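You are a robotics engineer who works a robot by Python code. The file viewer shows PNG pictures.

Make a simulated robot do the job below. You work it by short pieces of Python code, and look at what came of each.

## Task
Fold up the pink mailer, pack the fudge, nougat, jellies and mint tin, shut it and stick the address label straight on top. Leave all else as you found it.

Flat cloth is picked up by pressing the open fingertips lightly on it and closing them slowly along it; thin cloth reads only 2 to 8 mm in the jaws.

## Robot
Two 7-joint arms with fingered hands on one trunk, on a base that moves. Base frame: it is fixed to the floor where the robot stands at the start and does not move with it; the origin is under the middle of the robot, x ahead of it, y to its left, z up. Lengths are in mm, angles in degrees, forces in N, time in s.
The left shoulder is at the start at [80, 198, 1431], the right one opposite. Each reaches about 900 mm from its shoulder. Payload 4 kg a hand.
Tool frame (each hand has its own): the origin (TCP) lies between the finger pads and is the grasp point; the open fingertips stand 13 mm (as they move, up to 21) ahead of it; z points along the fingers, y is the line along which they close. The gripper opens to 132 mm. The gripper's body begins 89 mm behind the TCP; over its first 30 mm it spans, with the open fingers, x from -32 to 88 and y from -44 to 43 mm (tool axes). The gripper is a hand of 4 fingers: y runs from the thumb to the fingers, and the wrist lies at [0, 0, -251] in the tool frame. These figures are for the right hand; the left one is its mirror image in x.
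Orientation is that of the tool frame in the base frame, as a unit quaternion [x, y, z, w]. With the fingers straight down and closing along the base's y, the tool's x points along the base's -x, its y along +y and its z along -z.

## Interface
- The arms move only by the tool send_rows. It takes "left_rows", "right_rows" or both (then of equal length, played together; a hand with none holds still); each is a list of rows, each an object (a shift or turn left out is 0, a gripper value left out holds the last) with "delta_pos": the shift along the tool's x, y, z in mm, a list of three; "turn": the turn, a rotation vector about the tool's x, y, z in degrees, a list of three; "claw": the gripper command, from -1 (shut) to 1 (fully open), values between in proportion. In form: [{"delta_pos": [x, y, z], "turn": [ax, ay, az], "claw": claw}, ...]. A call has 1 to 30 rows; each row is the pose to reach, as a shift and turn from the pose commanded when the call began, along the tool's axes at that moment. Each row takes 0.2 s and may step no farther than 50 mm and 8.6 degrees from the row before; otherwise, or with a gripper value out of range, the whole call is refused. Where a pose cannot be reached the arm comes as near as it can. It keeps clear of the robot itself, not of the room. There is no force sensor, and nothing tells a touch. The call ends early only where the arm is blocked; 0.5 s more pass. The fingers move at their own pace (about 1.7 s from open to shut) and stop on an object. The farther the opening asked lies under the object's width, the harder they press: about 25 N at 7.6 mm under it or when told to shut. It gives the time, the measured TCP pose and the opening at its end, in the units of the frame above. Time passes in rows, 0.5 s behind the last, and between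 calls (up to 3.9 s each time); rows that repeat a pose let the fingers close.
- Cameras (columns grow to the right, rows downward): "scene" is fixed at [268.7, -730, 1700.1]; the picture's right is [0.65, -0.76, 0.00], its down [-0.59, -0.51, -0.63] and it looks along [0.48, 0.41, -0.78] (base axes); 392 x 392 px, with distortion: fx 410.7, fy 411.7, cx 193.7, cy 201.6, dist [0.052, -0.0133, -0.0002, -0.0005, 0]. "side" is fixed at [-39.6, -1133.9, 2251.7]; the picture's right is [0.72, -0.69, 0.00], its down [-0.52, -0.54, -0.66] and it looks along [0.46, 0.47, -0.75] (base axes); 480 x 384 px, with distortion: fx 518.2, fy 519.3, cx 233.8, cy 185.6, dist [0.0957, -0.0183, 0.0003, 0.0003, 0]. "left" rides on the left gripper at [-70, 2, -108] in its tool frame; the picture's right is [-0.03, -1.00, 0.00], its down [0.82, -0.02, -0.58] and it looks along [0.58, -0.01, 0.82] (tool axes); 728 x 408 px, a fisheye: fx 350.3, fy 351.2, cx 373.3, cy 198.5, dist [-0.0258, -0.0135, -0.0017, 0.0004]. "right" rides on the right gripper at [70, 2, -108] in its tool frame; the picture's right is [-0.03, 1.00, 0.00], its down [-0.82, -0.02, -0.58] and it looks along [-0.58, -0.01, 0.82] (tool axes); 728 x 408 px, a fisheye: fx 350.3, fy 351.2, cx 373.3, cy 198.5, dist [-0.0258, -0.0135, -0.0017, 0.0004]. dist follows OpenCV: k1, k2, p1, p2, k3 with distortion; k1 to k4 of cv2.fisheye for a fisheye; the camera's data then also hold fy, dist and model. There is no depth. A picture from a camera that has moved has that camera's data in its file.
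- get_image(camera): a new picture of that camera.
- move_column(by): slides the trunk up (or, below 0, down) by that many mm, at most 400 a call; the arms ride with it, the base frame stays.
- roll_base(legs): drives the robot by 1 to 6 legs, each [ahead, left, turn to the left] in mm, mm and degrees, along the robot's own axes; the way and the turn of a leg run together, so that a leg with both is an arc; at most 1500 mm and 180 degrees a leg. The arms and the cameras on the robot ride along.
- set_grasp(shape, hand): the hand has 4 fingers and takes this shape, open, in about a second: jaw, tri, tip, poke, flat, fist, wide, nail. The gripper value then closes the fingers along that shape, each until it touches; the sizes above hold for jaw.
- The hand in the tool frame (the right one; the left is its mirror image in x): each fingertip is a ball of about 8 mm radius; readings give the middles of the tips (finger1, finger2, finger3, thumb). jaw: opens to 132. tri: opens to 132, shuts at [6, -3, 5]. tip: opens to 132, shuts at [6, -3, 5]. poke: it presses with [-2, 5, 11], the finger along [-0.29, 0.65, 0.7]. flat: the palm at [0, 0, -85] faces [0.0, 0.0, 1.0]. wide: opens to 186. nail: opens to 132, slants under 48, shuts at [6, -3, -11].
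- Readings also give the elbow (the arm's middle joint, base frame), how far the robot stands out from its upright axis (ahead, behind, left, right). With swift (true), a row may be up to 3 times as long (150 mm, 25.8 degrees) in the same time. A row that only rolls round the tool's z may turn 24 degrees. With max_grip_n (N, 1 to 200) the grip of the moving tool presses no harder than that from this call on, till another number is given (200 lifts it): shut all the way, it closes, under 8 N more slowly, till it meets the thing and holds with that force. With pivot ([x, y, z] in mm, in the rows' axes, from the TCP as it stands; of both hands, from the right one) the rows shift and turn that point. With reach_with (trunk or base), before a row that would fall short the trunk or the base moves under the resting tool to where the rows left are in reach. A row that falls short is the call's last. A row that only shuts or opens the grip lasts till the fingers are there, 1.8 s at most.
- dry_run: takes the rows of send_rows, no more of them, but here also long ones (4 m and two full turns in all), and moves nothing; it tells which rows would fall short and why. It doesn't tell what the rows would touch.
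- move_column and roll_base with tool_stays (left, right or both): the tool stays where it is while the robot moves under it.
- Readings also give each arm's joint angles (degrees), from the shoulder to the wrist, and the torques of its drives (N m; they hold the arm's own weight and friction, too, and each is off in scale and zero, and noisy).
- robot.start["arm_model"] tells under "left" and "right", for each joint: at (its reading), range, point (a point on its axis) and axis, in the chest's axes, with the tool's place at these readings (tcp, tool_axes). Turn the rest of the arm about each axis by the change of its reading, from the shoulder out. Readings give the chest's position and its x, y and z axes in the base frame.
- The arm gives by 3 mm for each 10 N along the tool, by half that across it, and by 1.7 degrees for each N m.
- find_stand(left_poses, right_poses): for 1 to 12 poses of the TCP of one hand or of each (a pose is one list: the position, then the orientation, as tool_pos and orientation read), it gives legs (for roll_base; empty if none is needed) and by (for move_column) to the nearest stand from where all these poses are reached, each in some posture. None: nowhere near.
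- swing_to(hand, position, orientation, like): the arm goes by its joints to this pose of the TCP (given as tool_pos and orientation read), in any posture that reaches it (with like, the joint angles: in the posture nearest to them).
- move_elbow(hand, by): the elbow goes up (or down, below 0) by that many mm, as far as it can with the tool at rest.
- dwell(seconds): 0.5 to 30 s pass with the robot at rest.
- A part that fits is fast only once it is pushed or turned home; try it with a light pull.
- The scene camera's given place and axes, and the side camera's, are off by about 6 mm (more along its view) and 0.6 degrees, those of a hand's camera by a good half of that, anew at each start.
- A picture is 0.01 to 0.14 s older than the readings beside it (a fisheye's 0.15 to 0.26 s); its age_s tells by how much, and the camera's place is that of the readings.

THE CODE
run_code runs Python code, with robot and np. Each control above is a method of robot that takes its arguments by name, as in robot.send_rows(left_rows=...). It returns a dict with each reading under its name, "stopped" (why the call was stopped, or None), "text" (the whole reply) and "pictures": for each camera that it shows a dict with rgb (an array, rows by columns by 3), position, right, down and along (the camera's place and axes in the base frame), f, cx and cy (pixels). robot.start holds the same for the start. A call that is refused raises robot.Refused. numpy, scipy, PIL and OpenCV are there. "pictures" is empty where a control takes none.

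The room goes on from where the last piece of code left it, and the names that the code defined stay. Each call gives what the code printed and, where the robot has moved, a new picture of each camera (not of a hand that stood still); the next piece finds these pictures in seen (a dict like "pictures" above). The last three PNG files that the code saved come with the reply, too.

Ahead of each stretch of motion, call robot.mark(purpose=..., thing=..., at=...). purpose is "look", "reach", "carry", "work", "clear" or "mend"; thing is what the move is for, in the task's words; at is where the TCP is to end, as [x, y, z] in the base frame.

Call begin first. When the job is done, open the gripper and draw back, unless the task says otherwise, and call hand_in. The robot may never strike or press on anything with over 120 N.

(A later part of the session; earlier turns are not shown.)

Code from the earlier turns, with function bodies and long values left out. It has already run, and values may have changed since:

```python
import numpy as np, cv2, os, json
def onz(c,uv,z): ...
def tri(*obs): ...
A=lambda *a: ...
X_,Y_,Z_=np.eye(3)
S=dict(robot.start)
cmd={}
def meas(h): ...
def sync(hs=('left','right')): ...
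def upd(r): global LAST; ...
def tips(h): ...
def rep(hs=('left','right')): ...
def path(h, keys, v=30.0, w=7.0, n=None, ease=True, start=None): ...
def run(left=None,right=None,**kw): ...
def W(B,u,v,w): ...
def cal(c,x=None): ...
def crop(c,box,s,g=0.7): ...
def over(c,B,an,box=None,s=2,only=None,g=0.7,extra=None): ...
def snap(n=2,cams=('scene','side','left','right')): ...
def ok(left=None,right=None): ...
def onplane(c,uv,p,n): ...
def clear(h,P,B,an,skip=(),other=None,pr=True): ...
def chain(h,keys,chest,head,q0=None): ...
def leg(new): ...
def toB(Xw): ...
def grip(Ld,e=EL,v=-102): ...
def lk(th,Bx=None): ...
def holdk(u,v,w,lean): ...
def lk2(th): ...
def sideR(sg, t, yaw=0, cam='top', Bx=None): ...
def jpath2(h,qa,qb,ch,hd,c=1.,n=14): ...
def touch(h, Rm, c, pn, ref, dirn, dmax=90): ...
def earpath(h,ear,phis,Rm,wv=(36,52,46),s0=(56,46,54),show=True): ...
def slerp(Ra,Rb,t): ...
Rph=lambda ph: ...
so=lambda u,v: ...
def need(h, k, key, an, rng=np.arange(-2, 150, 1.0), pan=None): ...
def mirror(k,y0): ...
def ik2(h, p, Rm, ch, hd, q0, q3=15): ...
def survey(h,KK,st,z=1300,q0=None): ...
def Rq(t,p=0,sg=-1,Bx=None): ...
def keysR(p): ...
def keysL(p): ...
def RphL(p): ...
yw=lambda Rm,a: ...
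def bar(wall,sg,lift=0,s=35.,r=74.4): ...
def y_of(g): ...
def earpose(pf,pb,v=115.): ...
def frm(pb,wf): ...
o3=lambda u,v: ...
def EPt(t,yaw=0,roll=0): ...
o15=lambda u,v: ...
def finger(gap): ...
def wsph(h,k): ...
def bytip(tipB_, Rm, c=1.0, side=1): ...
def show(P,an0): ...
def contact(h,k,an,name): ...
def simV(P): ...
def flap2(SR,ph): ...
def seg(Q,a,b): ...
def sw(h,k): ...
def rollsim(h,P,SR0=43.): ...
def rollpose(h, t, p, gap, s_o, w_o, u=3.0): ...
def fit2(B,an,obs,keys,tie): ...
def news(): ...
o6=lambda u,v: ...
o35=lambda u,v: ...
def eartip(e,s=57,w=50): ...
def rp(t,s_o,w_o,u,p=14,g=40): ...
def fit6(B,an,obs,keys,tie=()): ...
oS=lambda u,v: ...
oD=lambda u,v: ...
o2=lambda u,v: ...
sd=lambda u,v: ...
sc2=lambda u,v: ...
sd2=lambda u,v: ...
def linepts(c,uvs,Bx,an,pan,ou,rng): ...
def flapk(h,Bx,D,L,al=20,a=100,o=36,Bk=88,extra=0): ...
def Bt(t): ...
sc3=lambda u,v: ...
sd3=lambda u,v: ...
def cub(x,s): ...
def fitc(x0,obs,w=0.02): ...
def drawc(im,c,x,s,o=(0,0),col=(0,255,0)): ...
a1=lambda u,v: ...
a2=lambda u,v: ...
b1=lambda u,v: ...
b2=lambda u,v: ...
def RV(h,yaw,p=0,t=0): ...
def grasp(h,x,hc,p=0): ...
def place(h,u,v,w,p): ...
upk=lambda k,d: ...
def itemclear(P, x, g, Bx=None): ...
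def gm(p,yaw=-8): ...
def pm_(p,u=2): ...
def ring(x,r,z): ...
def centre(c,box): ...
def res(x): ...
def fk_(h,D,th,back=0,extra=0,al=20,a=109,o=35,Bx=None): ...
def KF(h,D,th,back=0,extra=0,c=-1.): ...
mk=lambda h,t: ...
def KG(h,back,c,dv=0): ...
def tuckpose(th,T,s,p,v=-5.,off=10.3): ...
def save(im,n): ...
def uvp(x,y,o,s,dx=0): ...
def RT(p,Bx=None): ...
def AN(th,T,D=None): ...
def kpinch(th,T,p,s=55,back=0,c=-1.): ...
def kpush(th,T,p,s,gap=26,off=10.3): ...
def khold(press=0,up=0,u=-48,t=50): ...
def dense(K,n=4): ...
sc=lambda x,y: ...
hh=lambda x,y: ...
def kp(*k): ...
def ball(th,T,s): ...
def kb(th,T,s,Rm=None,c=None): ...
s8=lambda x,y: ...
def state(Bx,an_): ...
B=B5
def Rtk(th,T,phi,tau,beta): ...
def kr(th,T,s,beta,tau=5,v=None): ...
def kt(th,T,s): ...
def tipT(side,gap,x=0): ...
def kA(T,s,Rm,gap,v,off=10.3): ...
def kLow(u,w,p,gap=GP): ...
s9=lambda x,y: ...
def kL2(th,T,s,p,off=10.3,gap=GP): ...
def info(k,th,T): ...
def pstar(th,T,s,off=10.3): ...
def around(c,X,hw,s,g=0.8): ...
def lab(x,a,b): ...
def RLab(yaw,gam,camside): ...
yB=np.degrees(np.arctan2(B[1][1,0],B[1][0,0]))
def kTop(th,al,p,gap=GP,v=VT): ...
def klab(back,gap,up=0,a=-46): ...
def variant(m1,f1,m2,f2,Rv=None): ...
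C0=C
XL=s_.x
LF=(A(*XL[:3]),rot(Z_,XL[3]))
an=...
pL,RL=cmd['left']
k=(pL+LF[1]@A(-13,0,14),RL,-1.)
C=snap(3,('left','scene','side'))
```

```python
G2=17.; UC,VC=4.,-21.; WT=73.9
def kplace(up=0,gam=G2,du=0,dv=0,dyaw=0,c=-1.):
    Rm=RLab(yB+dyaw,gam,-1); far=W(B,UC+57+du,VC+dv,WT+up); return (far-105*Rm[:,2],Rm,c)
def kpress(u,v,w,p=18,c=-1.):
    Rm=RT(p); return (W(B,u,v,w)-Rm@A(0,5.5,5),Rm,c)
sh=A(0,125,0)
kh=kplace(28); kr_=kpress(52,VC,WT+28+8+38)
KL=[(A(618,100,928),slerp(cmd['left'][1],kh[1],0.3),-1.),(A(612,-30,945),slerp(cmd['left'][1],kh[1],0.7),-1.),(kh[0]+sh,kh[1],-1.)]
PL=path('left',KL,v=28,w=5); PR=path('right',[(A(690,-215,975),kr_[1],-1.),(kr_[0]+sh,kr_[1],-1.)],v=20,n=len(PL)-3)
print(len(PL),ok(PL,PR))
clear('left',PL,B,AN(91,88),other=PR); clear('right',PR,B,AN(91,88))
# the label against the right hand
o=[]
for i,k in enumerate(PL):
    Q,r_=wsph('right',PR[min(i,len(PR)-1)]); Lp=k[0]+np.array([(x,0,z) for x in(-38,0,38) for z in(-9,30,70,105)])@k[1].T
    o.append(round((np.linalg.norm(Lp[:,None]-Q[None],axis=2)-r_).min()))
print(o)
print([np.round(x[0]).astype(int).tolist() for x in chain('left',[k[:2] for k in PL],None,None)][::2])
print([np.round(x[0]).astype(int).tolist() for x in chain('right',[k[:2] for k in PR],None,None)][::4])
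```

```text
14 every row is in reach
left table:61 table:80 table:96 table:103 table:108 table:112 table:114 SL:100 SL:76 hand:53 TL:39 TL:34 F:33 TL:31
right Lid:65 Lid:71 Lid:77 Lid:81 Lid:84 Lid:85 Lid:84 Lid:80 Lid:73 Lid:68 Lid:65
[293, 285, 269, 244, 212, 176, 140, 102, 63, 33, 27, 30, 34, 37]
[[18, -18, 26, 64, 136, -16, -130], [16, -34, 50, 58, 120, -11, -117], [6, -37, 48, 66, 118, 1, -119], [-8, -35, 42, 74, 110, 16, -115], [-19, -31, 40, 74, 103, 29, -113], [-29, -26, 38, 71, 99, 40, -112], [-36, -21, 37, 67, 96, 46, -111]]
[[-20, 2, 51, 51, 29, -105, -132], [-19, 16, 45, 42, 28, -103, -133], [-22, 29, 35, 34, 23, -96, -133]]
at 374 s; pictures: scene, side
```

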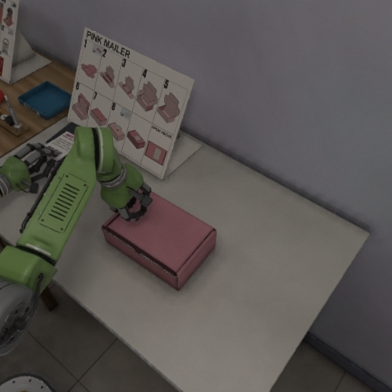

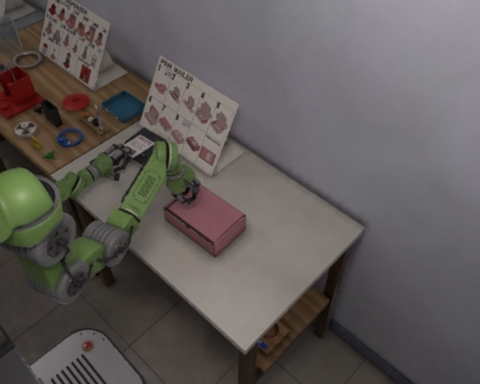

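```python
kr_=kpress(52,VC,WT+28+8+40,24)
KL=[(A(630,98,926),slerp(cmd['left'][1],kh[1],0.35),-1.),(A(628,-30,945),slerp(cmd['left'][1],kh[1],0.75),-1.),(kh[0]+sh,kh[1],-1.)]
PL=path('left',KL,v=27,w=5); PR=path('right',[(A(690,-215,980),kr_[1],-1.),(kr_[0]+sh,kr_[1],-1.)],v=20,n=len(PL)-4)
o=ok(PL,PR); print(len(PL),o); clear('left',PL,B,AN(91,88),other=PR)
print([np.round(x[0]).astype(int).tolist()[:4] for x in chain('left',[k[:2] for k in PL],None,None)][:8])
if o.startswith('every'):
    robot.mark(purpose='carry',thing='address label',at=[float(x) for x in kh[0]])
    if run(PL,PR):
        news(); x,y,h=S['robot x, y, heading']
        upd(robot.roll_base(legs=[leg((x,y-125,h))])); news(); sync()
    rep()
```

```text
15 every row is in reach
left table:60 table:78 table:94 table:101 table:107 table:111 table:114 SL:105 hand:85 hand:56 hand:37 hand:31 TL:33 TL:32 TL:31
[[18, -18, 25, 64], [17, -25, 37, 60], [15, -32, 50, 55], [11, -34, 52, 57], [6, -35, 51, 61], [1, -35, 48, 65], [-5, -34, 46, 68], [-10, -33, 45, 69]]
[]
[]
left p [ 613.9 -305.4  930.6] err [0. 0. 0.] rot err [0. 0. 0.] gap 0.1 wide q [ -36.7  -22.4   41.5   62.4   93.2   47.1 -108.8] tq [1.64, 5.76, 6.67, 4.14, -0.38, -0.22, 0.15]
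   tips(tool) [[-18.0, 5.1, 5.8], [18.5, 6.1, 5.4], [17.8, -3.4, 4.1], [-18.4, -4.9, 4.1]]
right p [ 708.  -300.1  959.3] err [0. 0. 0.] rot err [0. 0. 0.] gap 0.1 jaw q [ -24.    22.8   37.2   38.8   18.6  -90.7 -132.7] tq [0.02, 16.66, 12.1, 7.5, 0.05, 0.36, -0.13]
   tips(tool) [[17.4, 6.1, 5.4], [-18.0, 5.0, 4.9], [-18.2, -5.2, 4.7], [17.3, -3.0, 4.8]]
clock 379.6 base [34.0, -326.9, -0.1] chest [36.8, -329.3, 1386.9]
at 380 s; pictures: scene, right, left, side
```

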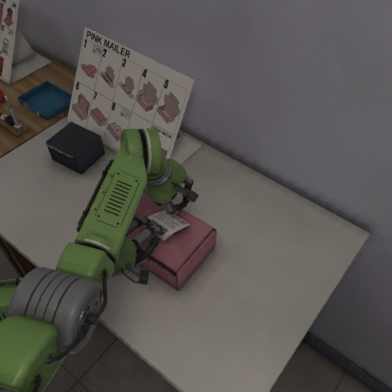

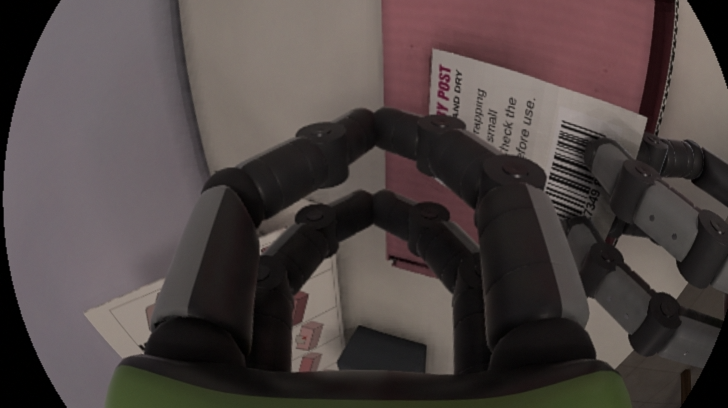

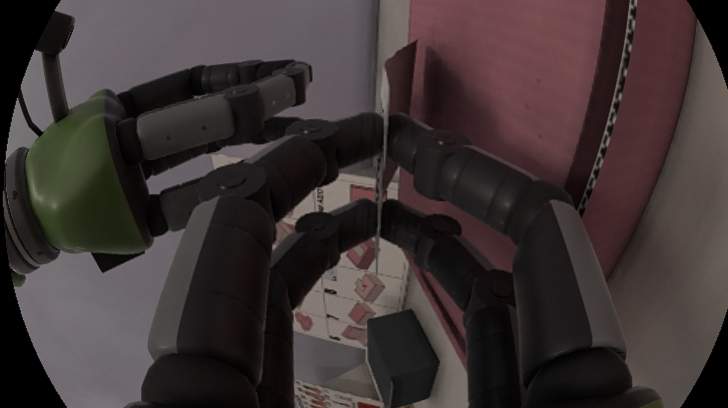

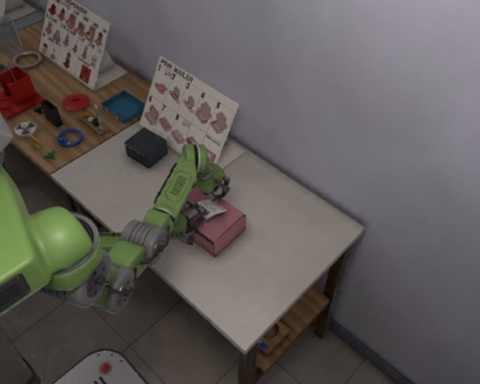

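```python
upd(robot.dwell(seconds=0.6)); rep(); sync()
C=snap(6); L_,R_=C['left'],C['right']; an=AN(91,88)
save(np.vstack([over(L_,B,an,None,2,['F','Lid','TL','TR']),over(R_,B,an,None,2,['F','Lid','TL','TR'])]),'a.png')
save(np.hstack([crop(L_,(360,20,460,300),5,0.55),cv2.resize(crop(R_,(400,20,680,300),5,0.7),(1400,1400))]),'b.png')
save(np.hstack([over(C['scene'],B,an,(125,190,230,295),8,['F','Lid','TL','TR','SR']),over(C['side'],B,an,(180,185,250,255),12,['F','Lid','TL','TR','SR'])]),'c.png')
```

```text
left p [ 613.9 -302.4  930.3] err [ 0.   3.  -0.3] rot err [-0.1 -0.1  0. ] gap 0.1 wide q [ -36.7  -22.4   41.5   62.4   93.3   47.1 -108.8] tq [0.96, 6.57, 6.72, 4.3, -0.34, -0.28, 0.13]
   tips(tool) [[-18.0, 5.1, 5.8], [18.5, 6.1, 5.4], [17.8, -3.4, 4.1], [-18.4, -4.9, 4.1]]
right p [ 708.9 -297.5  958.6] err [ 0.9  2.6 -0.7] rot err [-0.1 -0.1  0.1] gap 0.1 jaw q [ -24.    22.8   37.2   38.8   18.6  -90.7 -132.7] tq [0.7, 16.38, 12.3, 7.39, 0.03, 0.34, -0.13]
   tips(tool) [[17.4, 6.1, 5.4], [-18.0, 5.0, 4.9], [-18.2, -5.2, 4.7], [17.3, -3.0, 4.8]]
clock 380.1 base [33.9, -326.6, -0.1] chest [36.5, -327.3, 1386.8]
at 380 s; pictures: scene, side, a.png, b.png, c.png
```

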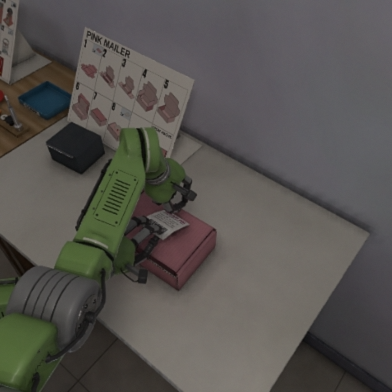

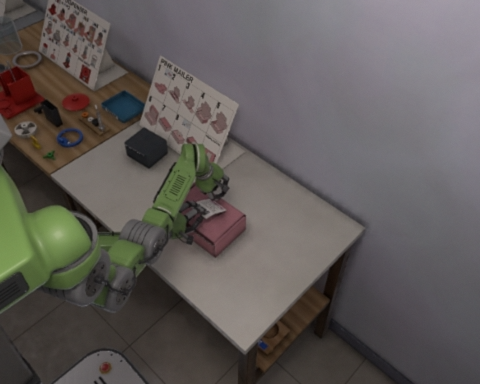

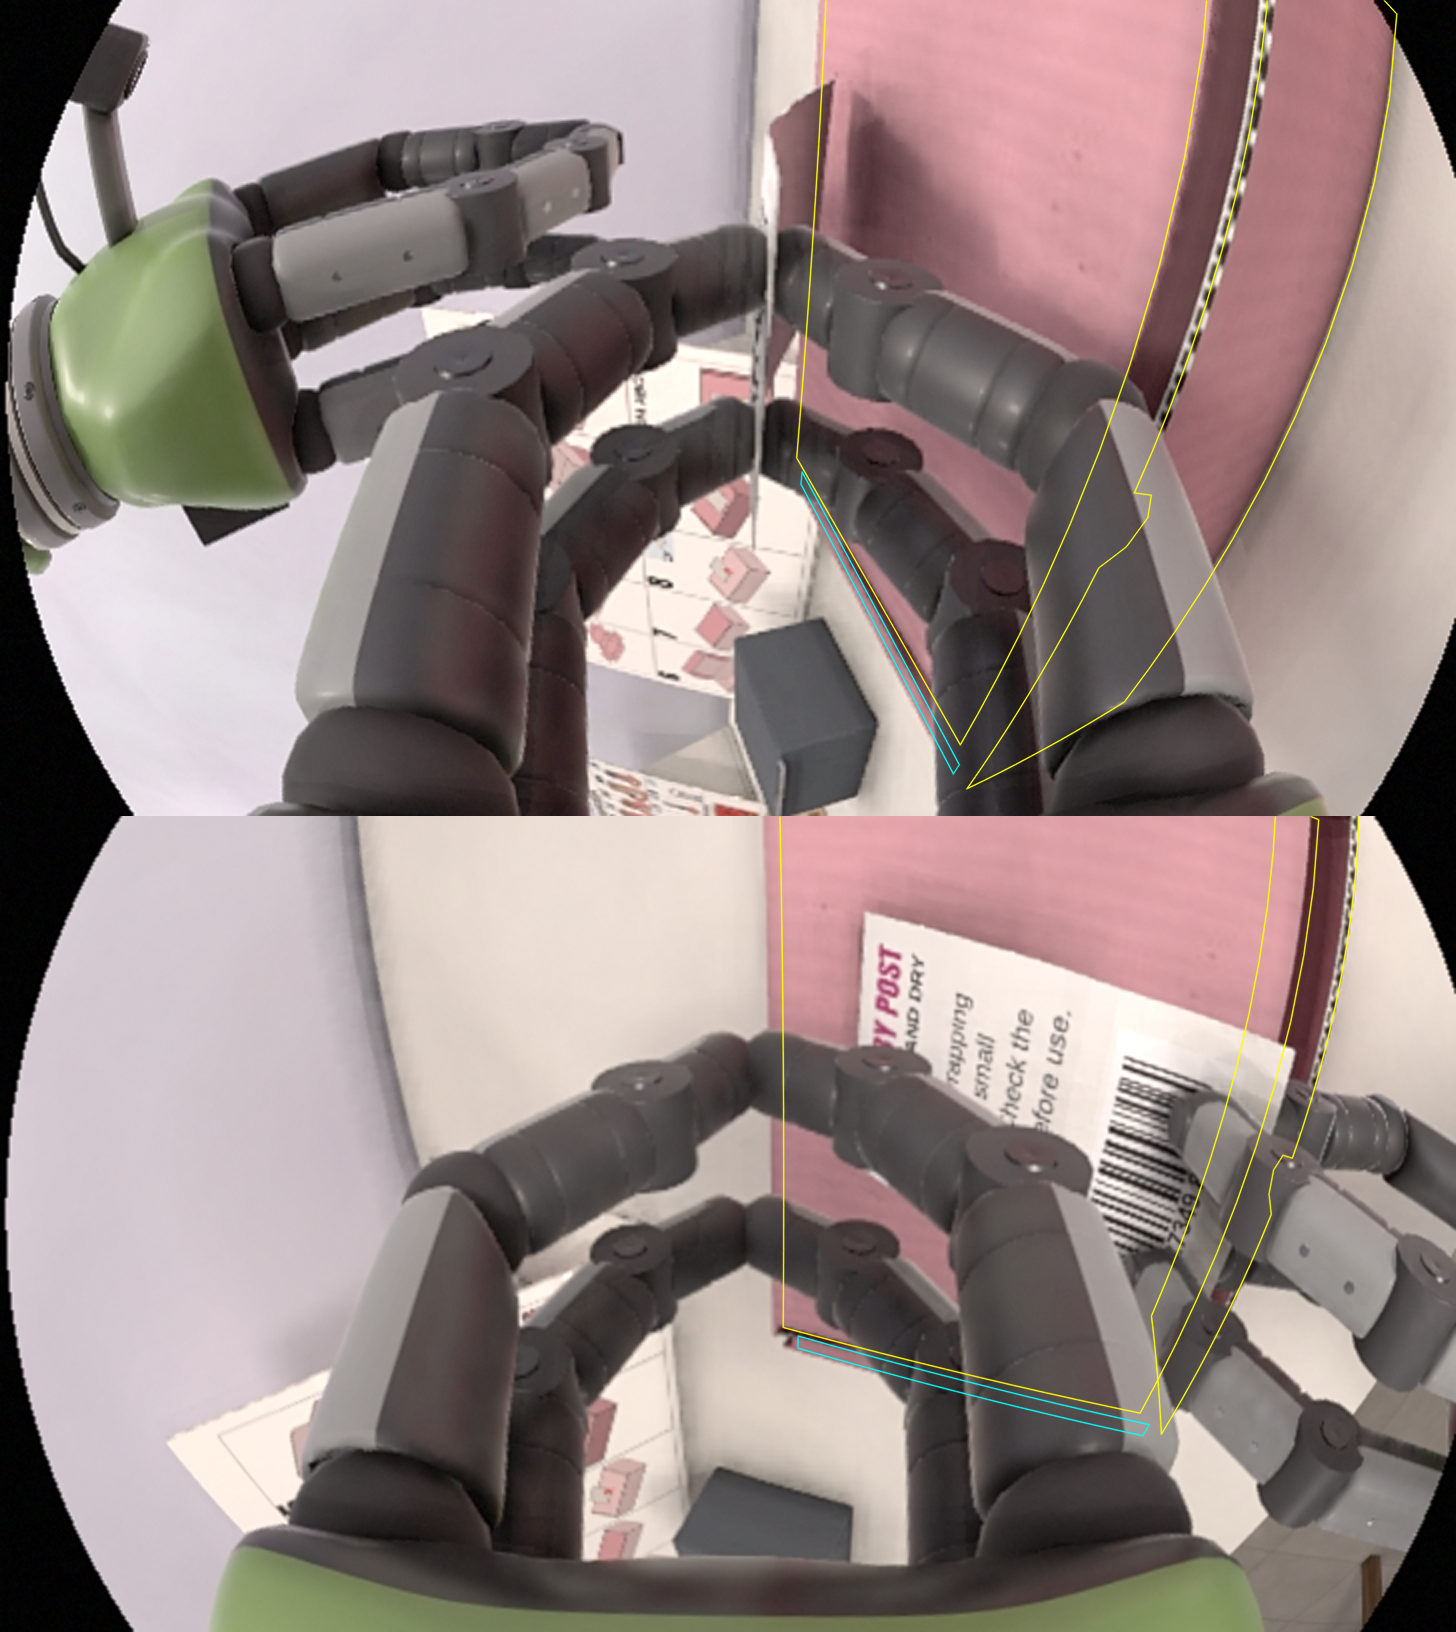

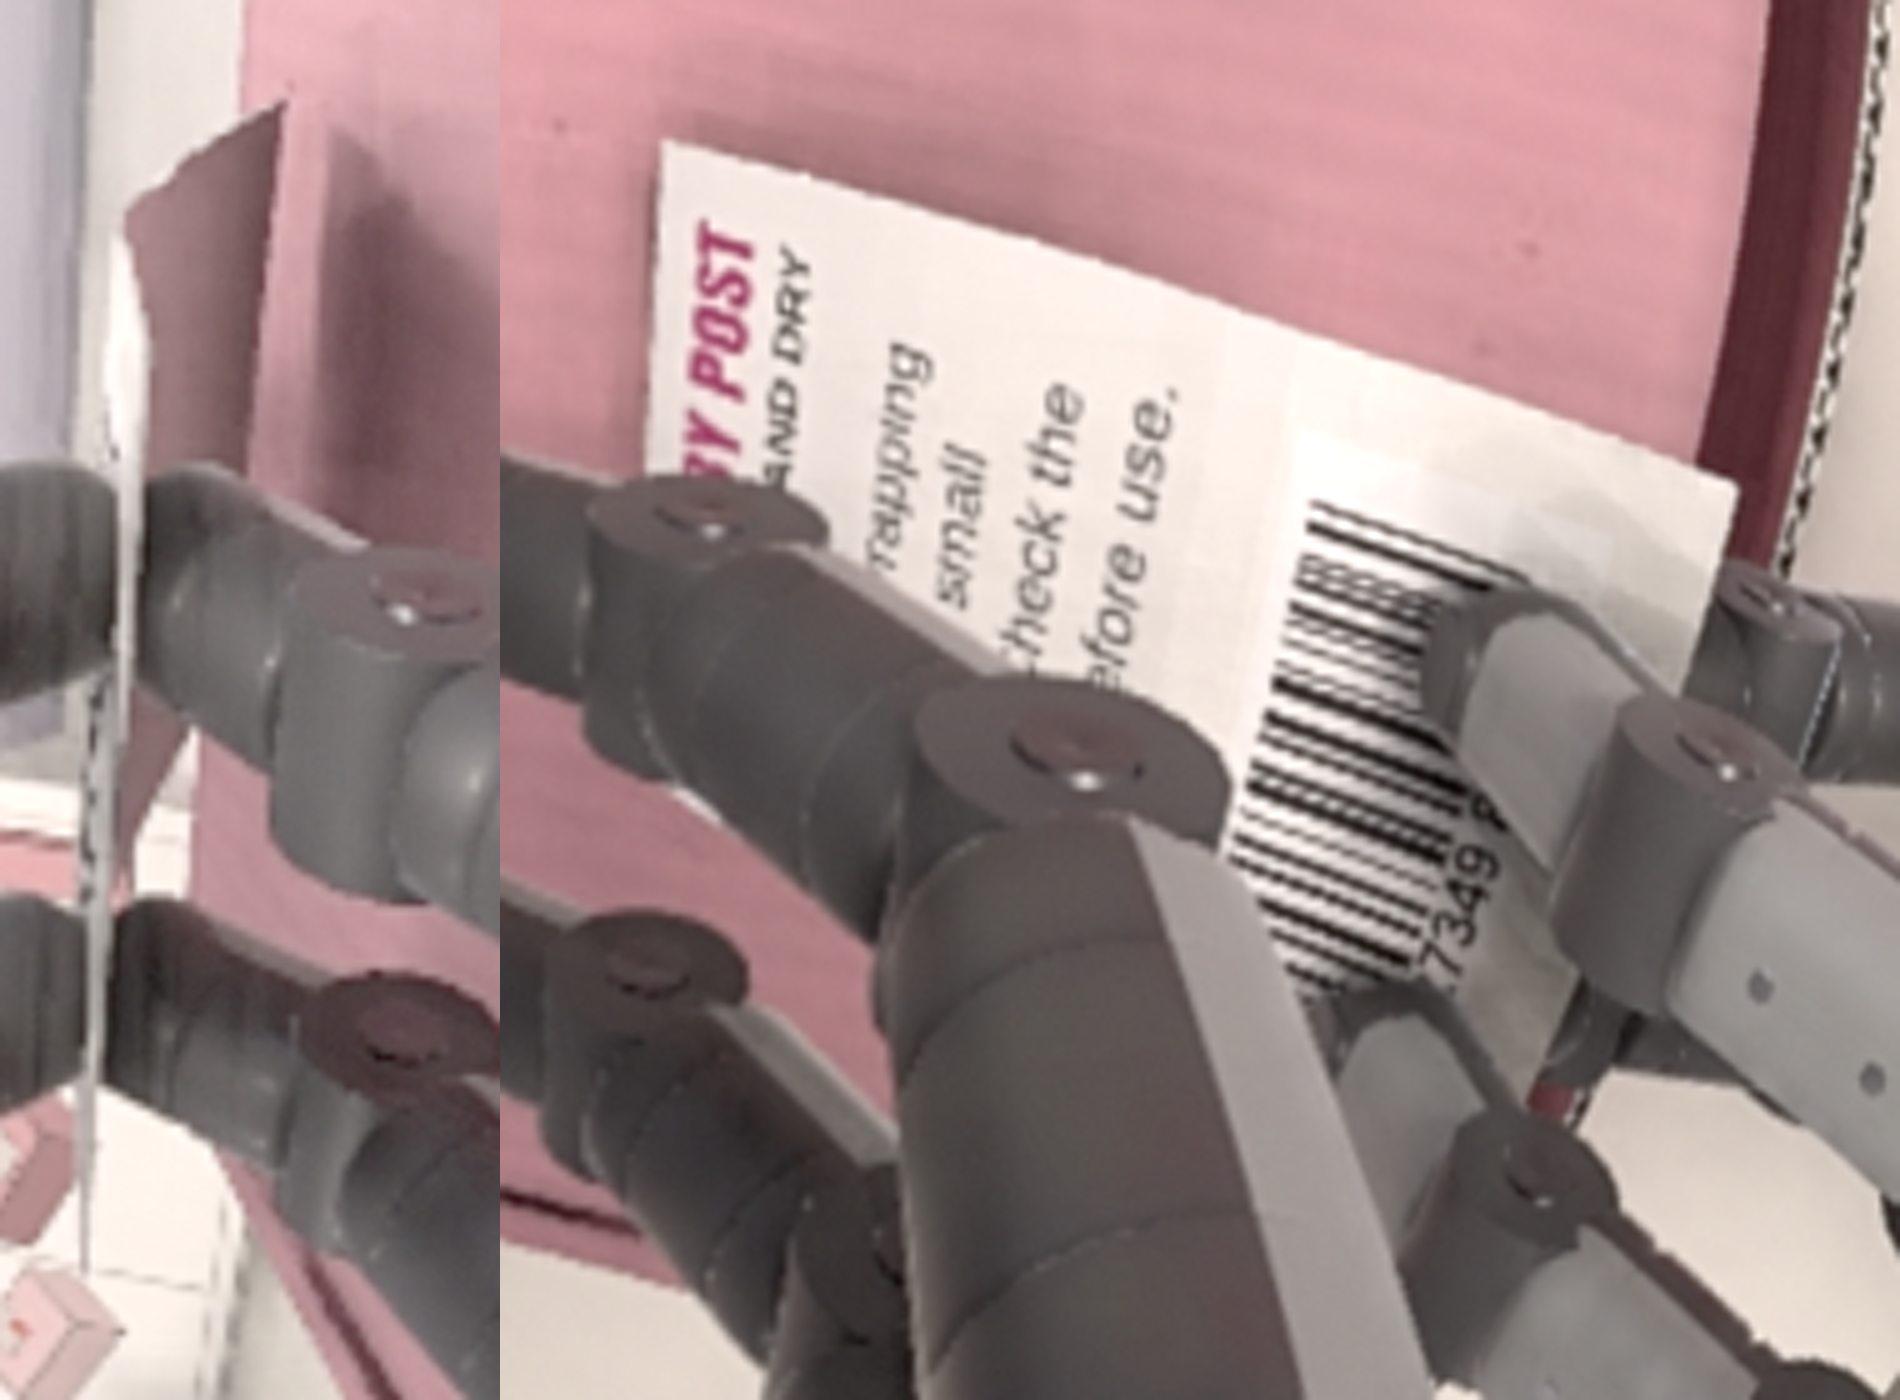

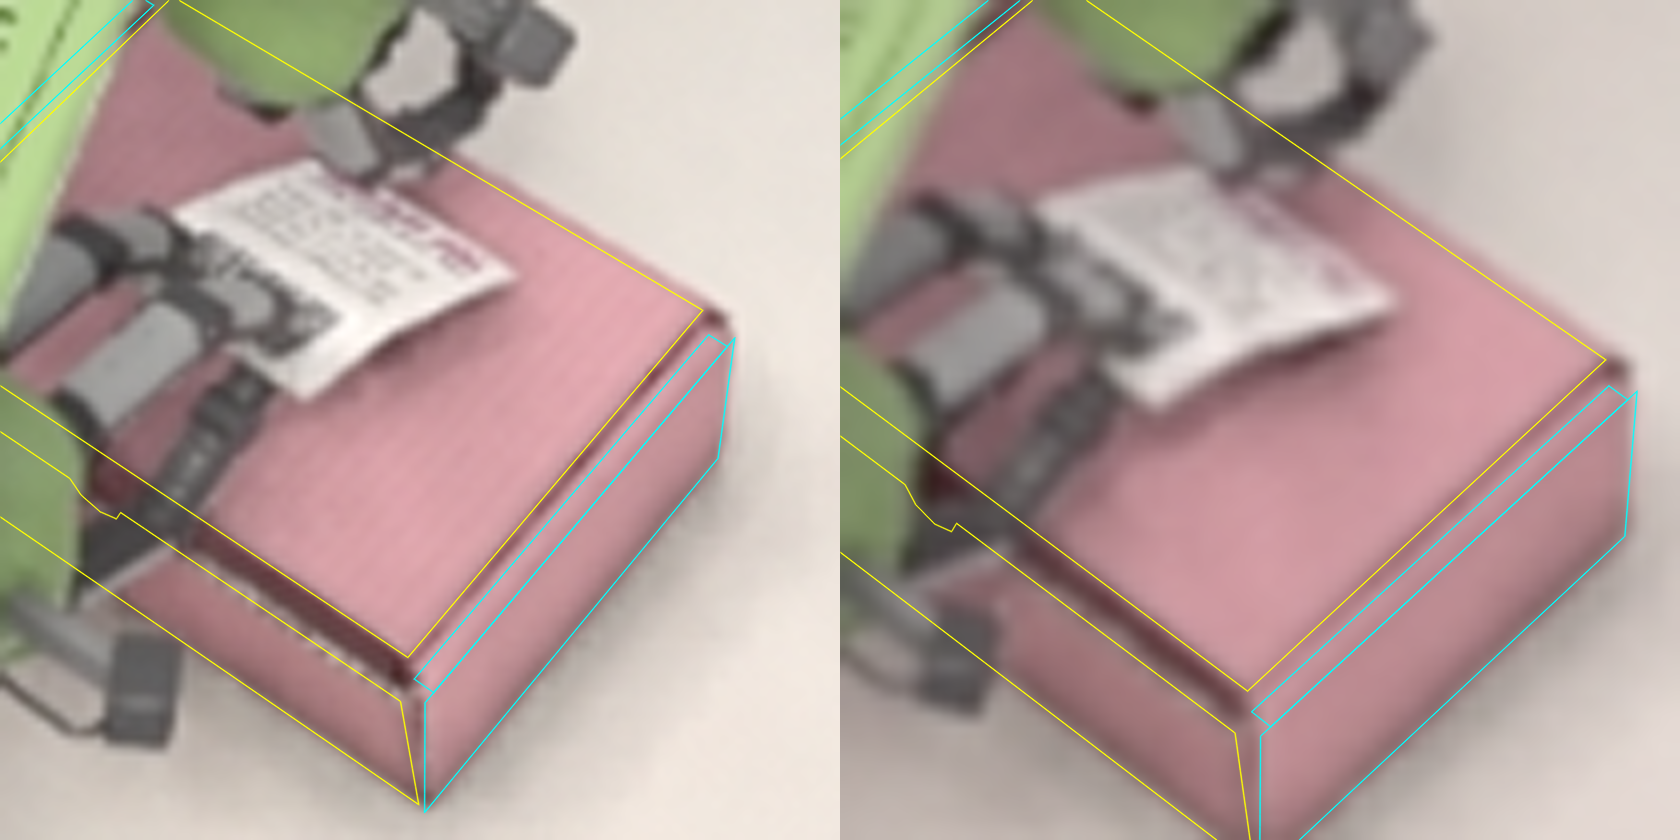

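```python
l5=lambda x,y:uvp(x,y,(360,20),5); r5=lambda x,y:uvp(x,y,(400,20),5,500); s8=lambda x,y:uvp(x,y,(125,190),8); d12=lambda x,y:uvp(x,y,(180,185),12,840)
cL,cR,cS,cD=cal(L_),cal(R_),cal(C['scene']),cal(C['side'])
FRc,e=tri((cL,l5(287,100)),(cR,r5(665,141))); print('far right',np.round(toB(FRc),1),e, np.round(toB(tri((cL,l5(287,100)),(cR,r5(665,141)),(cS,s8(520,273)),(cD,d12(1402,303)))[0]),1))
NRc,e=tri((cL,l5(143,335)),(cR,r5(1737,487))); print('near right',np.round(toB(NRc),1),e,np.round(toB(tri((cR,r5(1737,487)),(cS,s8(302,402)),(cD,d12(1155,408)))[0]),1))
print('far left scene',np.round(toB(onz(cS,s8(310,158),FRc[2])),1),'far right scene',np.round(toB(onz(cS,s8(520,273),FRc[2])),1))
pm,Rmm=meas('left'); print('near left',np.round(toB(onplane(cL,l5(85,1280),NRc,Z_*0+Rmm[:,2])),1))
# sub-pixel edges in the right camera
def edge(c,p,q,n=14,hw=4):
    g=cv2.GaussianBlur(c['rgb'].astype(np.float32),(0,0),0.7); p,q=np.array(p,float),np.array(q,float); d=(q-p)/np.linalg.norm(q-p); nn=A(-d[1],d[0]); o=[]
    for t in np.linspace(0,1,n):
        s=np.arange(-hw,hw+.01,.1); X=(p+(q-p)*t)[None]+s[:,None]*nn
        v=cv2.remap(g,X[:,0].astype(np.float32)[None],X[:,1].astype(np.float32)[None],cv2.INTER_CUBIC)[0]
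        gr=np.linalg.norm(np.gradient(v,axis=0),axis=1); w=np.clip(gr-0.6*gr.max(),0,None); o.append((X*w[:,None]).sum(0)/w.sum())
    return o
def linefit(c,uvs,z,ax):
    P=np.array([toB(onz(cal(c),uv,z)) for uv in uvs]); k=np.polyfit(P[:,1-ax],P[:,ax],1)
    return 'pos %.1f slope %.2f deg rms %.2f span %.0f..%.0f'%(P[:,ax].mean(),np.degrees(np.arctan(k[0])),np.std(P[:,ax]-np.polyval(k,P[:,1-ax])),P[0,1-ax],P[-1,1-ax])
print('label far edge  ',linefit(R_,edge(R_,r5(663,165),r5(646,450)),FRc[2],0))
print('label near edge ',linefit(R_,edge(R_,r5(1733,510),r5(1695,660),6)+edge(R_,r5(1570,1000),r5(1545,1060),4),NRc[2],0))
print('lid back edge   ',linefit(R_,edge(R_,hh(764,830),hh(768,1020))+edge(R_,hh(770,1130),hh(772,1190),4),B[0][2]+73,0))
print('lid front edge  ',linefit(R_,edge(R_,hh(1308,830),hh(1282,1030)),B[0][2]+72,0))
print('lid front edge L',linefit(L_,edge(L_,hh(1212,10),hh(1135,350),hw=7),B[0][2]+72,0))
print('lid back edge L ',linefit(L_,edge(L_,hh(819,5),hh(817,75)),B[0][2]+73,0))
print('hand yaw',np.degrees(np.arctan2(Rmm[1,2],Rmm[0,2]))-yB, np.round(toB(pm+5*Rmm[:,2]),1))
for uv in edge(R_,r5(690,148),r5(1710,478),12,5): print(np.round(toB(onplane(cR,uv,FRc,B[1][:,1])),1),end=' ')
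```

```text
far right [ 53.2 -56.3  78.4] [0.1, 0.1] [ 53.  -56.2  78.7]
near right [-46.6 -57.4 130.2] [0.6, 0.4] [-47.2 -56.7 129.1]
far left scene [50.1 23.8 78.4] far right scene [ 53.6 -56.8  78.4]
near left [-46.4  19.8 131.4]
label far edge   pos 53.9 slope 1.36 deg rms 0.11 span -54..-20
label near edge  pos -47.0 slope -0.34 deg rms 0.07 span -55..-3
lid back edge    pos 84.1 slope -0.18 deg rms 0.09 span -77..42
lid front edge   pos -64.2 slope -0.09 deg rms 0.05 span -103..-46
lid front edge L pos -71.1 slope 0.54 deg rms 0.10 span -93..-34
lid back edge L  pos 82.3 slope 0.05 deg rms 0.32 span -78..-53
hand yaw 0.05604283287521472 [-35.5 -18.5 127.1]
[ 50.1 -56.3  79.7] [ 38.5 -56.3  87.1] [ 28.  -56.3  94.2] [ 18.5 -56.3  99.9] [  9.6 -56.3 104.2] [  1.2 -56.3 108.5] [ -6.6 -56.3 114.1] [-14.4 -56.3 117.4] [-22.3 -56.3 119.1] [-29.9 -56.3 121.7] [-38.1 -56.3 123. ] [-46.1 -56.3 125.2]
at 380 s; pictures: none, as the robot has not moved
```

```python
pL,RL=cmd['left']; d=lambda u,v,w:(pL+B[1]@A(u,v,w),RL,-1.)
KL=[d(8.5,-2.3,-2),d(8,-2.3,-9),d(3.2,-2.3,-24)]
PL=path('left',KL,v=5)
kr1=kpress(50,VC,WT+8+13,24); PR=path('right',[kr1],v=12,n=len(PL))
clear('left',PL,B,AN(91,88),other=PR); o=ok(PL,PR); print(len(PL),o)
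if o.startswith('every'):
    robot.mark(purpose='carry',thing='address label',at=[float(x) for x in KL[-1][0]])
    print(run(PL,PR)); news(); rep()
    C=snap(4); L_,R_=C['left'],C['right']
    ex=[W(B,6+a*57,VC+b*38,WT) for a in(-1,1) for b in(-1,1)]
    save(np.vstack([over(L_,B,an,None,2,['F','Lid'],extra=ex),over(R_,B,an,None,2,['F','Lid'],extra=ex)]),'a.png')
    save(np.hstack([over(C['scene'],B,an,(125,190,230,295),8,['F','Lid'],extra=ex),over(C['side'],B,an,(180,185,250,255),12,['F','Lid'],extra=ex)]),'c.png')
```

```text
left F:28 F:26 F:24 F:18 F:14 F:9 F:6 F:5
8 every row is in reach
True
[]
left p [ 617.5 -304.8  908.4] err [ 0.2 -0.3  2.1] rot err [ 0. -0. -0.] gap 0.1 wide q [ -36.7  -18.2   37.    59.    89.2   46.1 -102.8] tq [1.39, 6.7, 6.51, 3.83, -0.38, -0.3, 0.2]
   tips(tool) [[-18.0, 5.1, 5.8], [18.5, 6.1, 5.4], [17.8, -3.4, 4.1], [-18.4, -4.9, 4.1]]
right p [ 706.4 -298.9  902.9] err [-0.7 -0.5 -0.6] rot err [0.  0.1 0.1] gap 0.1 jaw q [ -23.8   24.7   29.9   36.1   14.4  -80.5 -135.5] tq [0.82, 15.81, 12.28, 8.0, 0.05, 0.24, -0.08]
   tips(tool) [[17.4, 6.1, 5.4], [-18.0, 5.0, 4.9], [-18.2, -5.2, 4.7], [17.3, -3.0, 4.8]]
clock 382.2 base [33.9, -326.6, -0.1] chest [37.2, -325.6, 1387.1]
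at 382 s; pictures: scene, right, left, side, a.png, c.png
```

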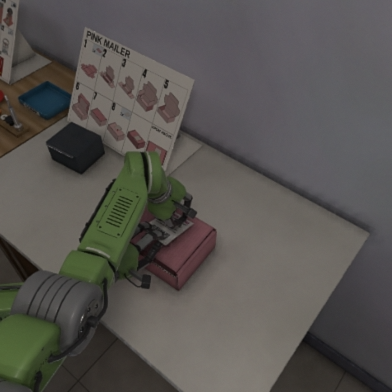

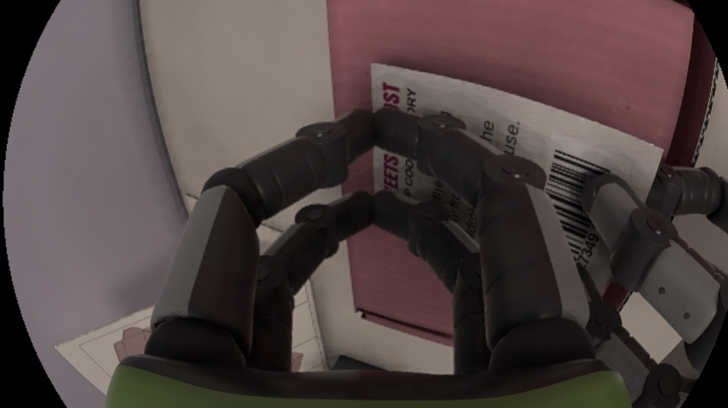

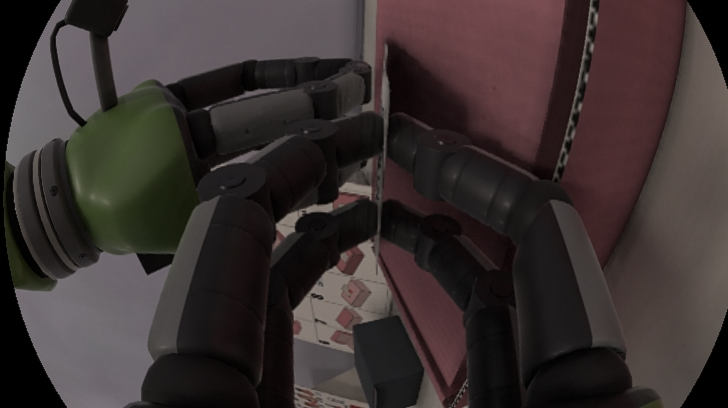

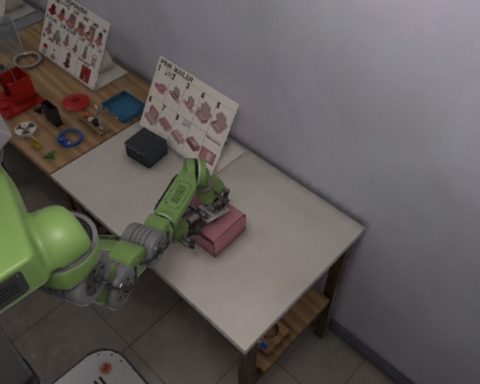

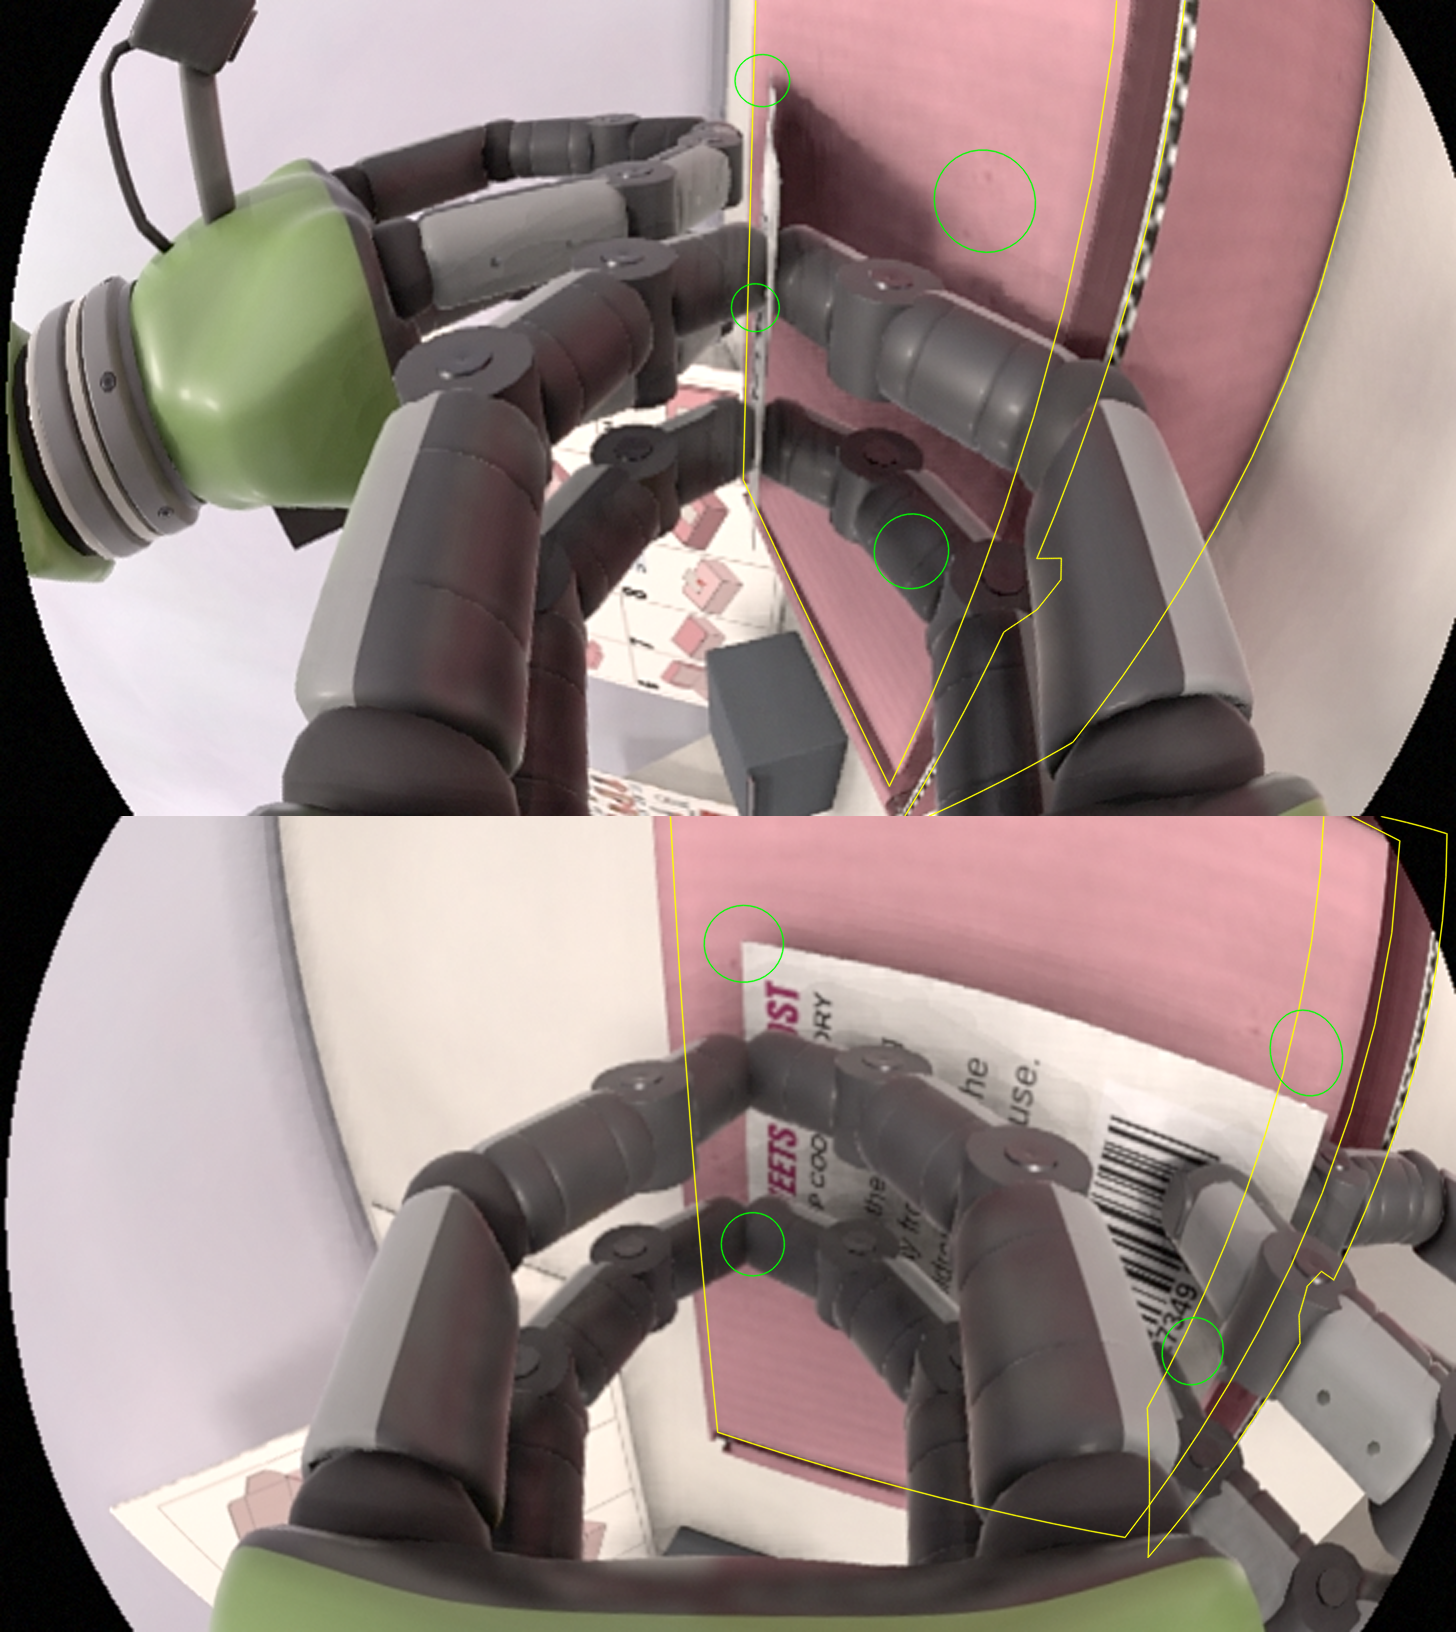

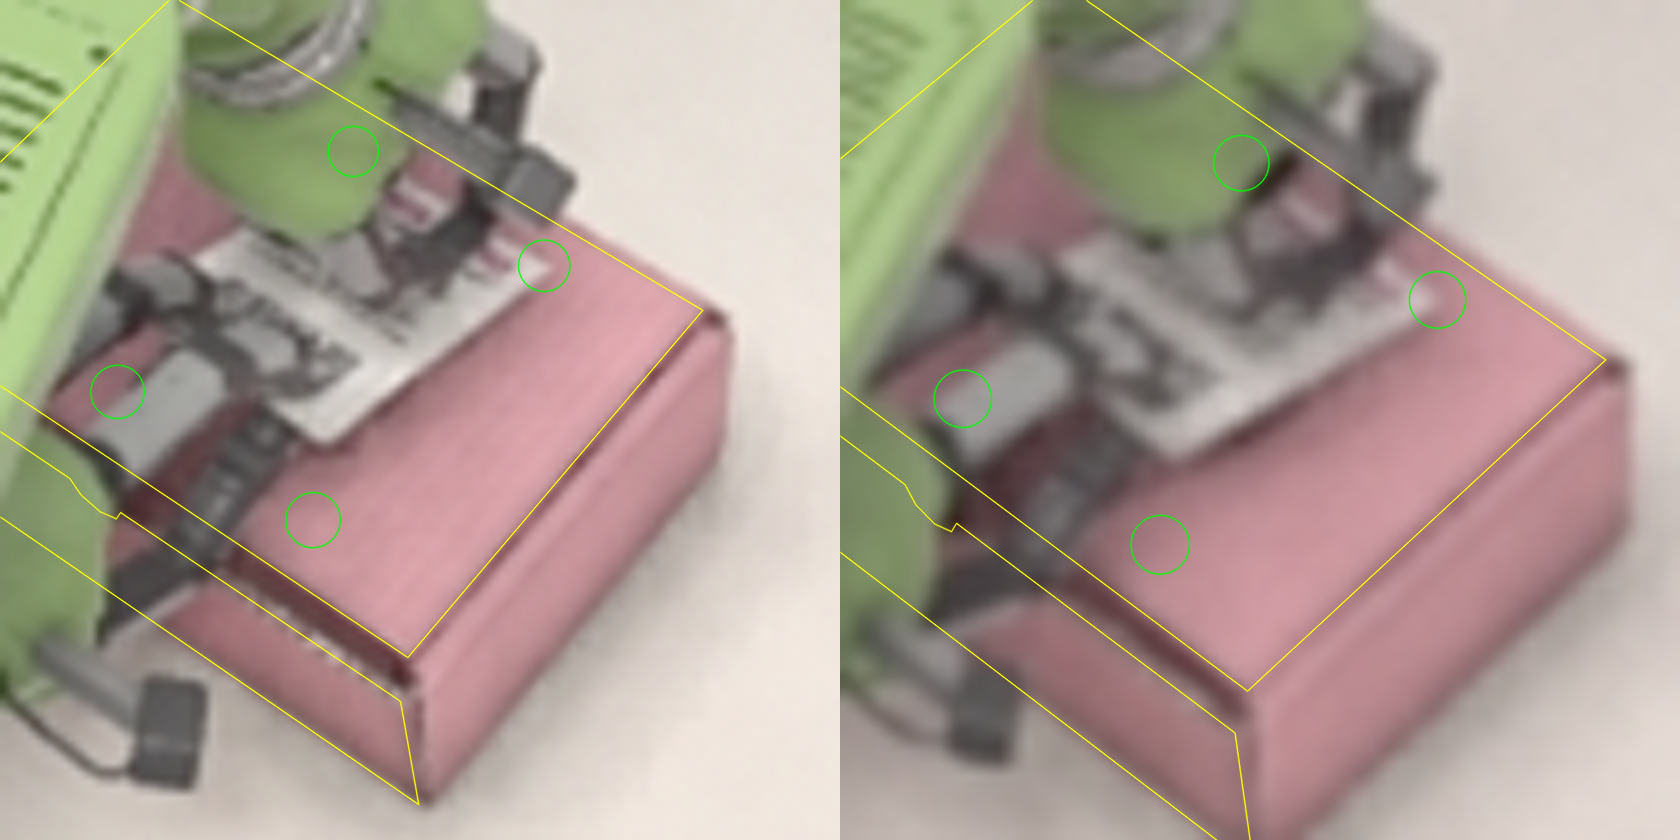

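```python
kr2=kpress(52,VC,76.5,24); PR=path('right',[kr2],v=4.5)
pL,RL=cmd['left']; PL=path('left',[(pL+B[1]@A(1,0,-2),RL,-1.)],n=len(PR))
robot.mark(purpose='work',thing='address label',at=[float(x) for x in kr2[0]])
print(len(PR),run(PL,PR)); news(); rep()
print(np.round(toB(tips('right')),1).tolist())
C=snap(4); L_,R_=C['left'],C['right']
save(np.vstack([over(L_,B,an,None,2,['F','Lid'],extra=ex),over(R_,B,an,None,2,['F','Lid'],extra=ex)]),'a.png')
```

```text
5 True
[]
left p [ 617.6 -304.7  907.9] err [-0.7 -0.3  3.6] rot err [-0.1  0.2  0.1] gap 0.1 wide q [ -36.5  -18.1   37.    58.9   89.5   45.9 -102.9] tq [1.61, 6.08, 5.91, 3.71, -0.26, -0.14, 0.02]
   tips(tool) [[-18.0, 5.1, 5.8], [18.5, 6.1, 5.4], [18.1, -4.9, 5.2], [-18.4, -4.9, 4.1]]
right p [ 709.  -298.7  888. ] err [-0.1 -0.5  2.9] rot err [ 0.1 -0.2 -0. ] gap 0.1 jaw q [ -23.9   26.9   26.7   34.1   12.8  -76.8 -136.3] tq [1.3, 14.21, 9.6, 5.62, 0.05, 0.23, -0.11]
   tips(tool) [[17.4, 6.1, 5.4], [-18.0, 5.0, 4.9], [-18.2, -5.2, 4.7], [17.3, -3.0, 4.8]]
clock 383.4 base [33.9, -326.7, -0.1] chest [36.7, -326.2, 1386.2]
[[51.5, -38.8, 78.7], [52.3, -3.4, 79.7], [61.6, -3.3, 84.1], [59.6, -38.8, 83.0]]
at 383 s; pictures: scene, right, side, a.png
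```

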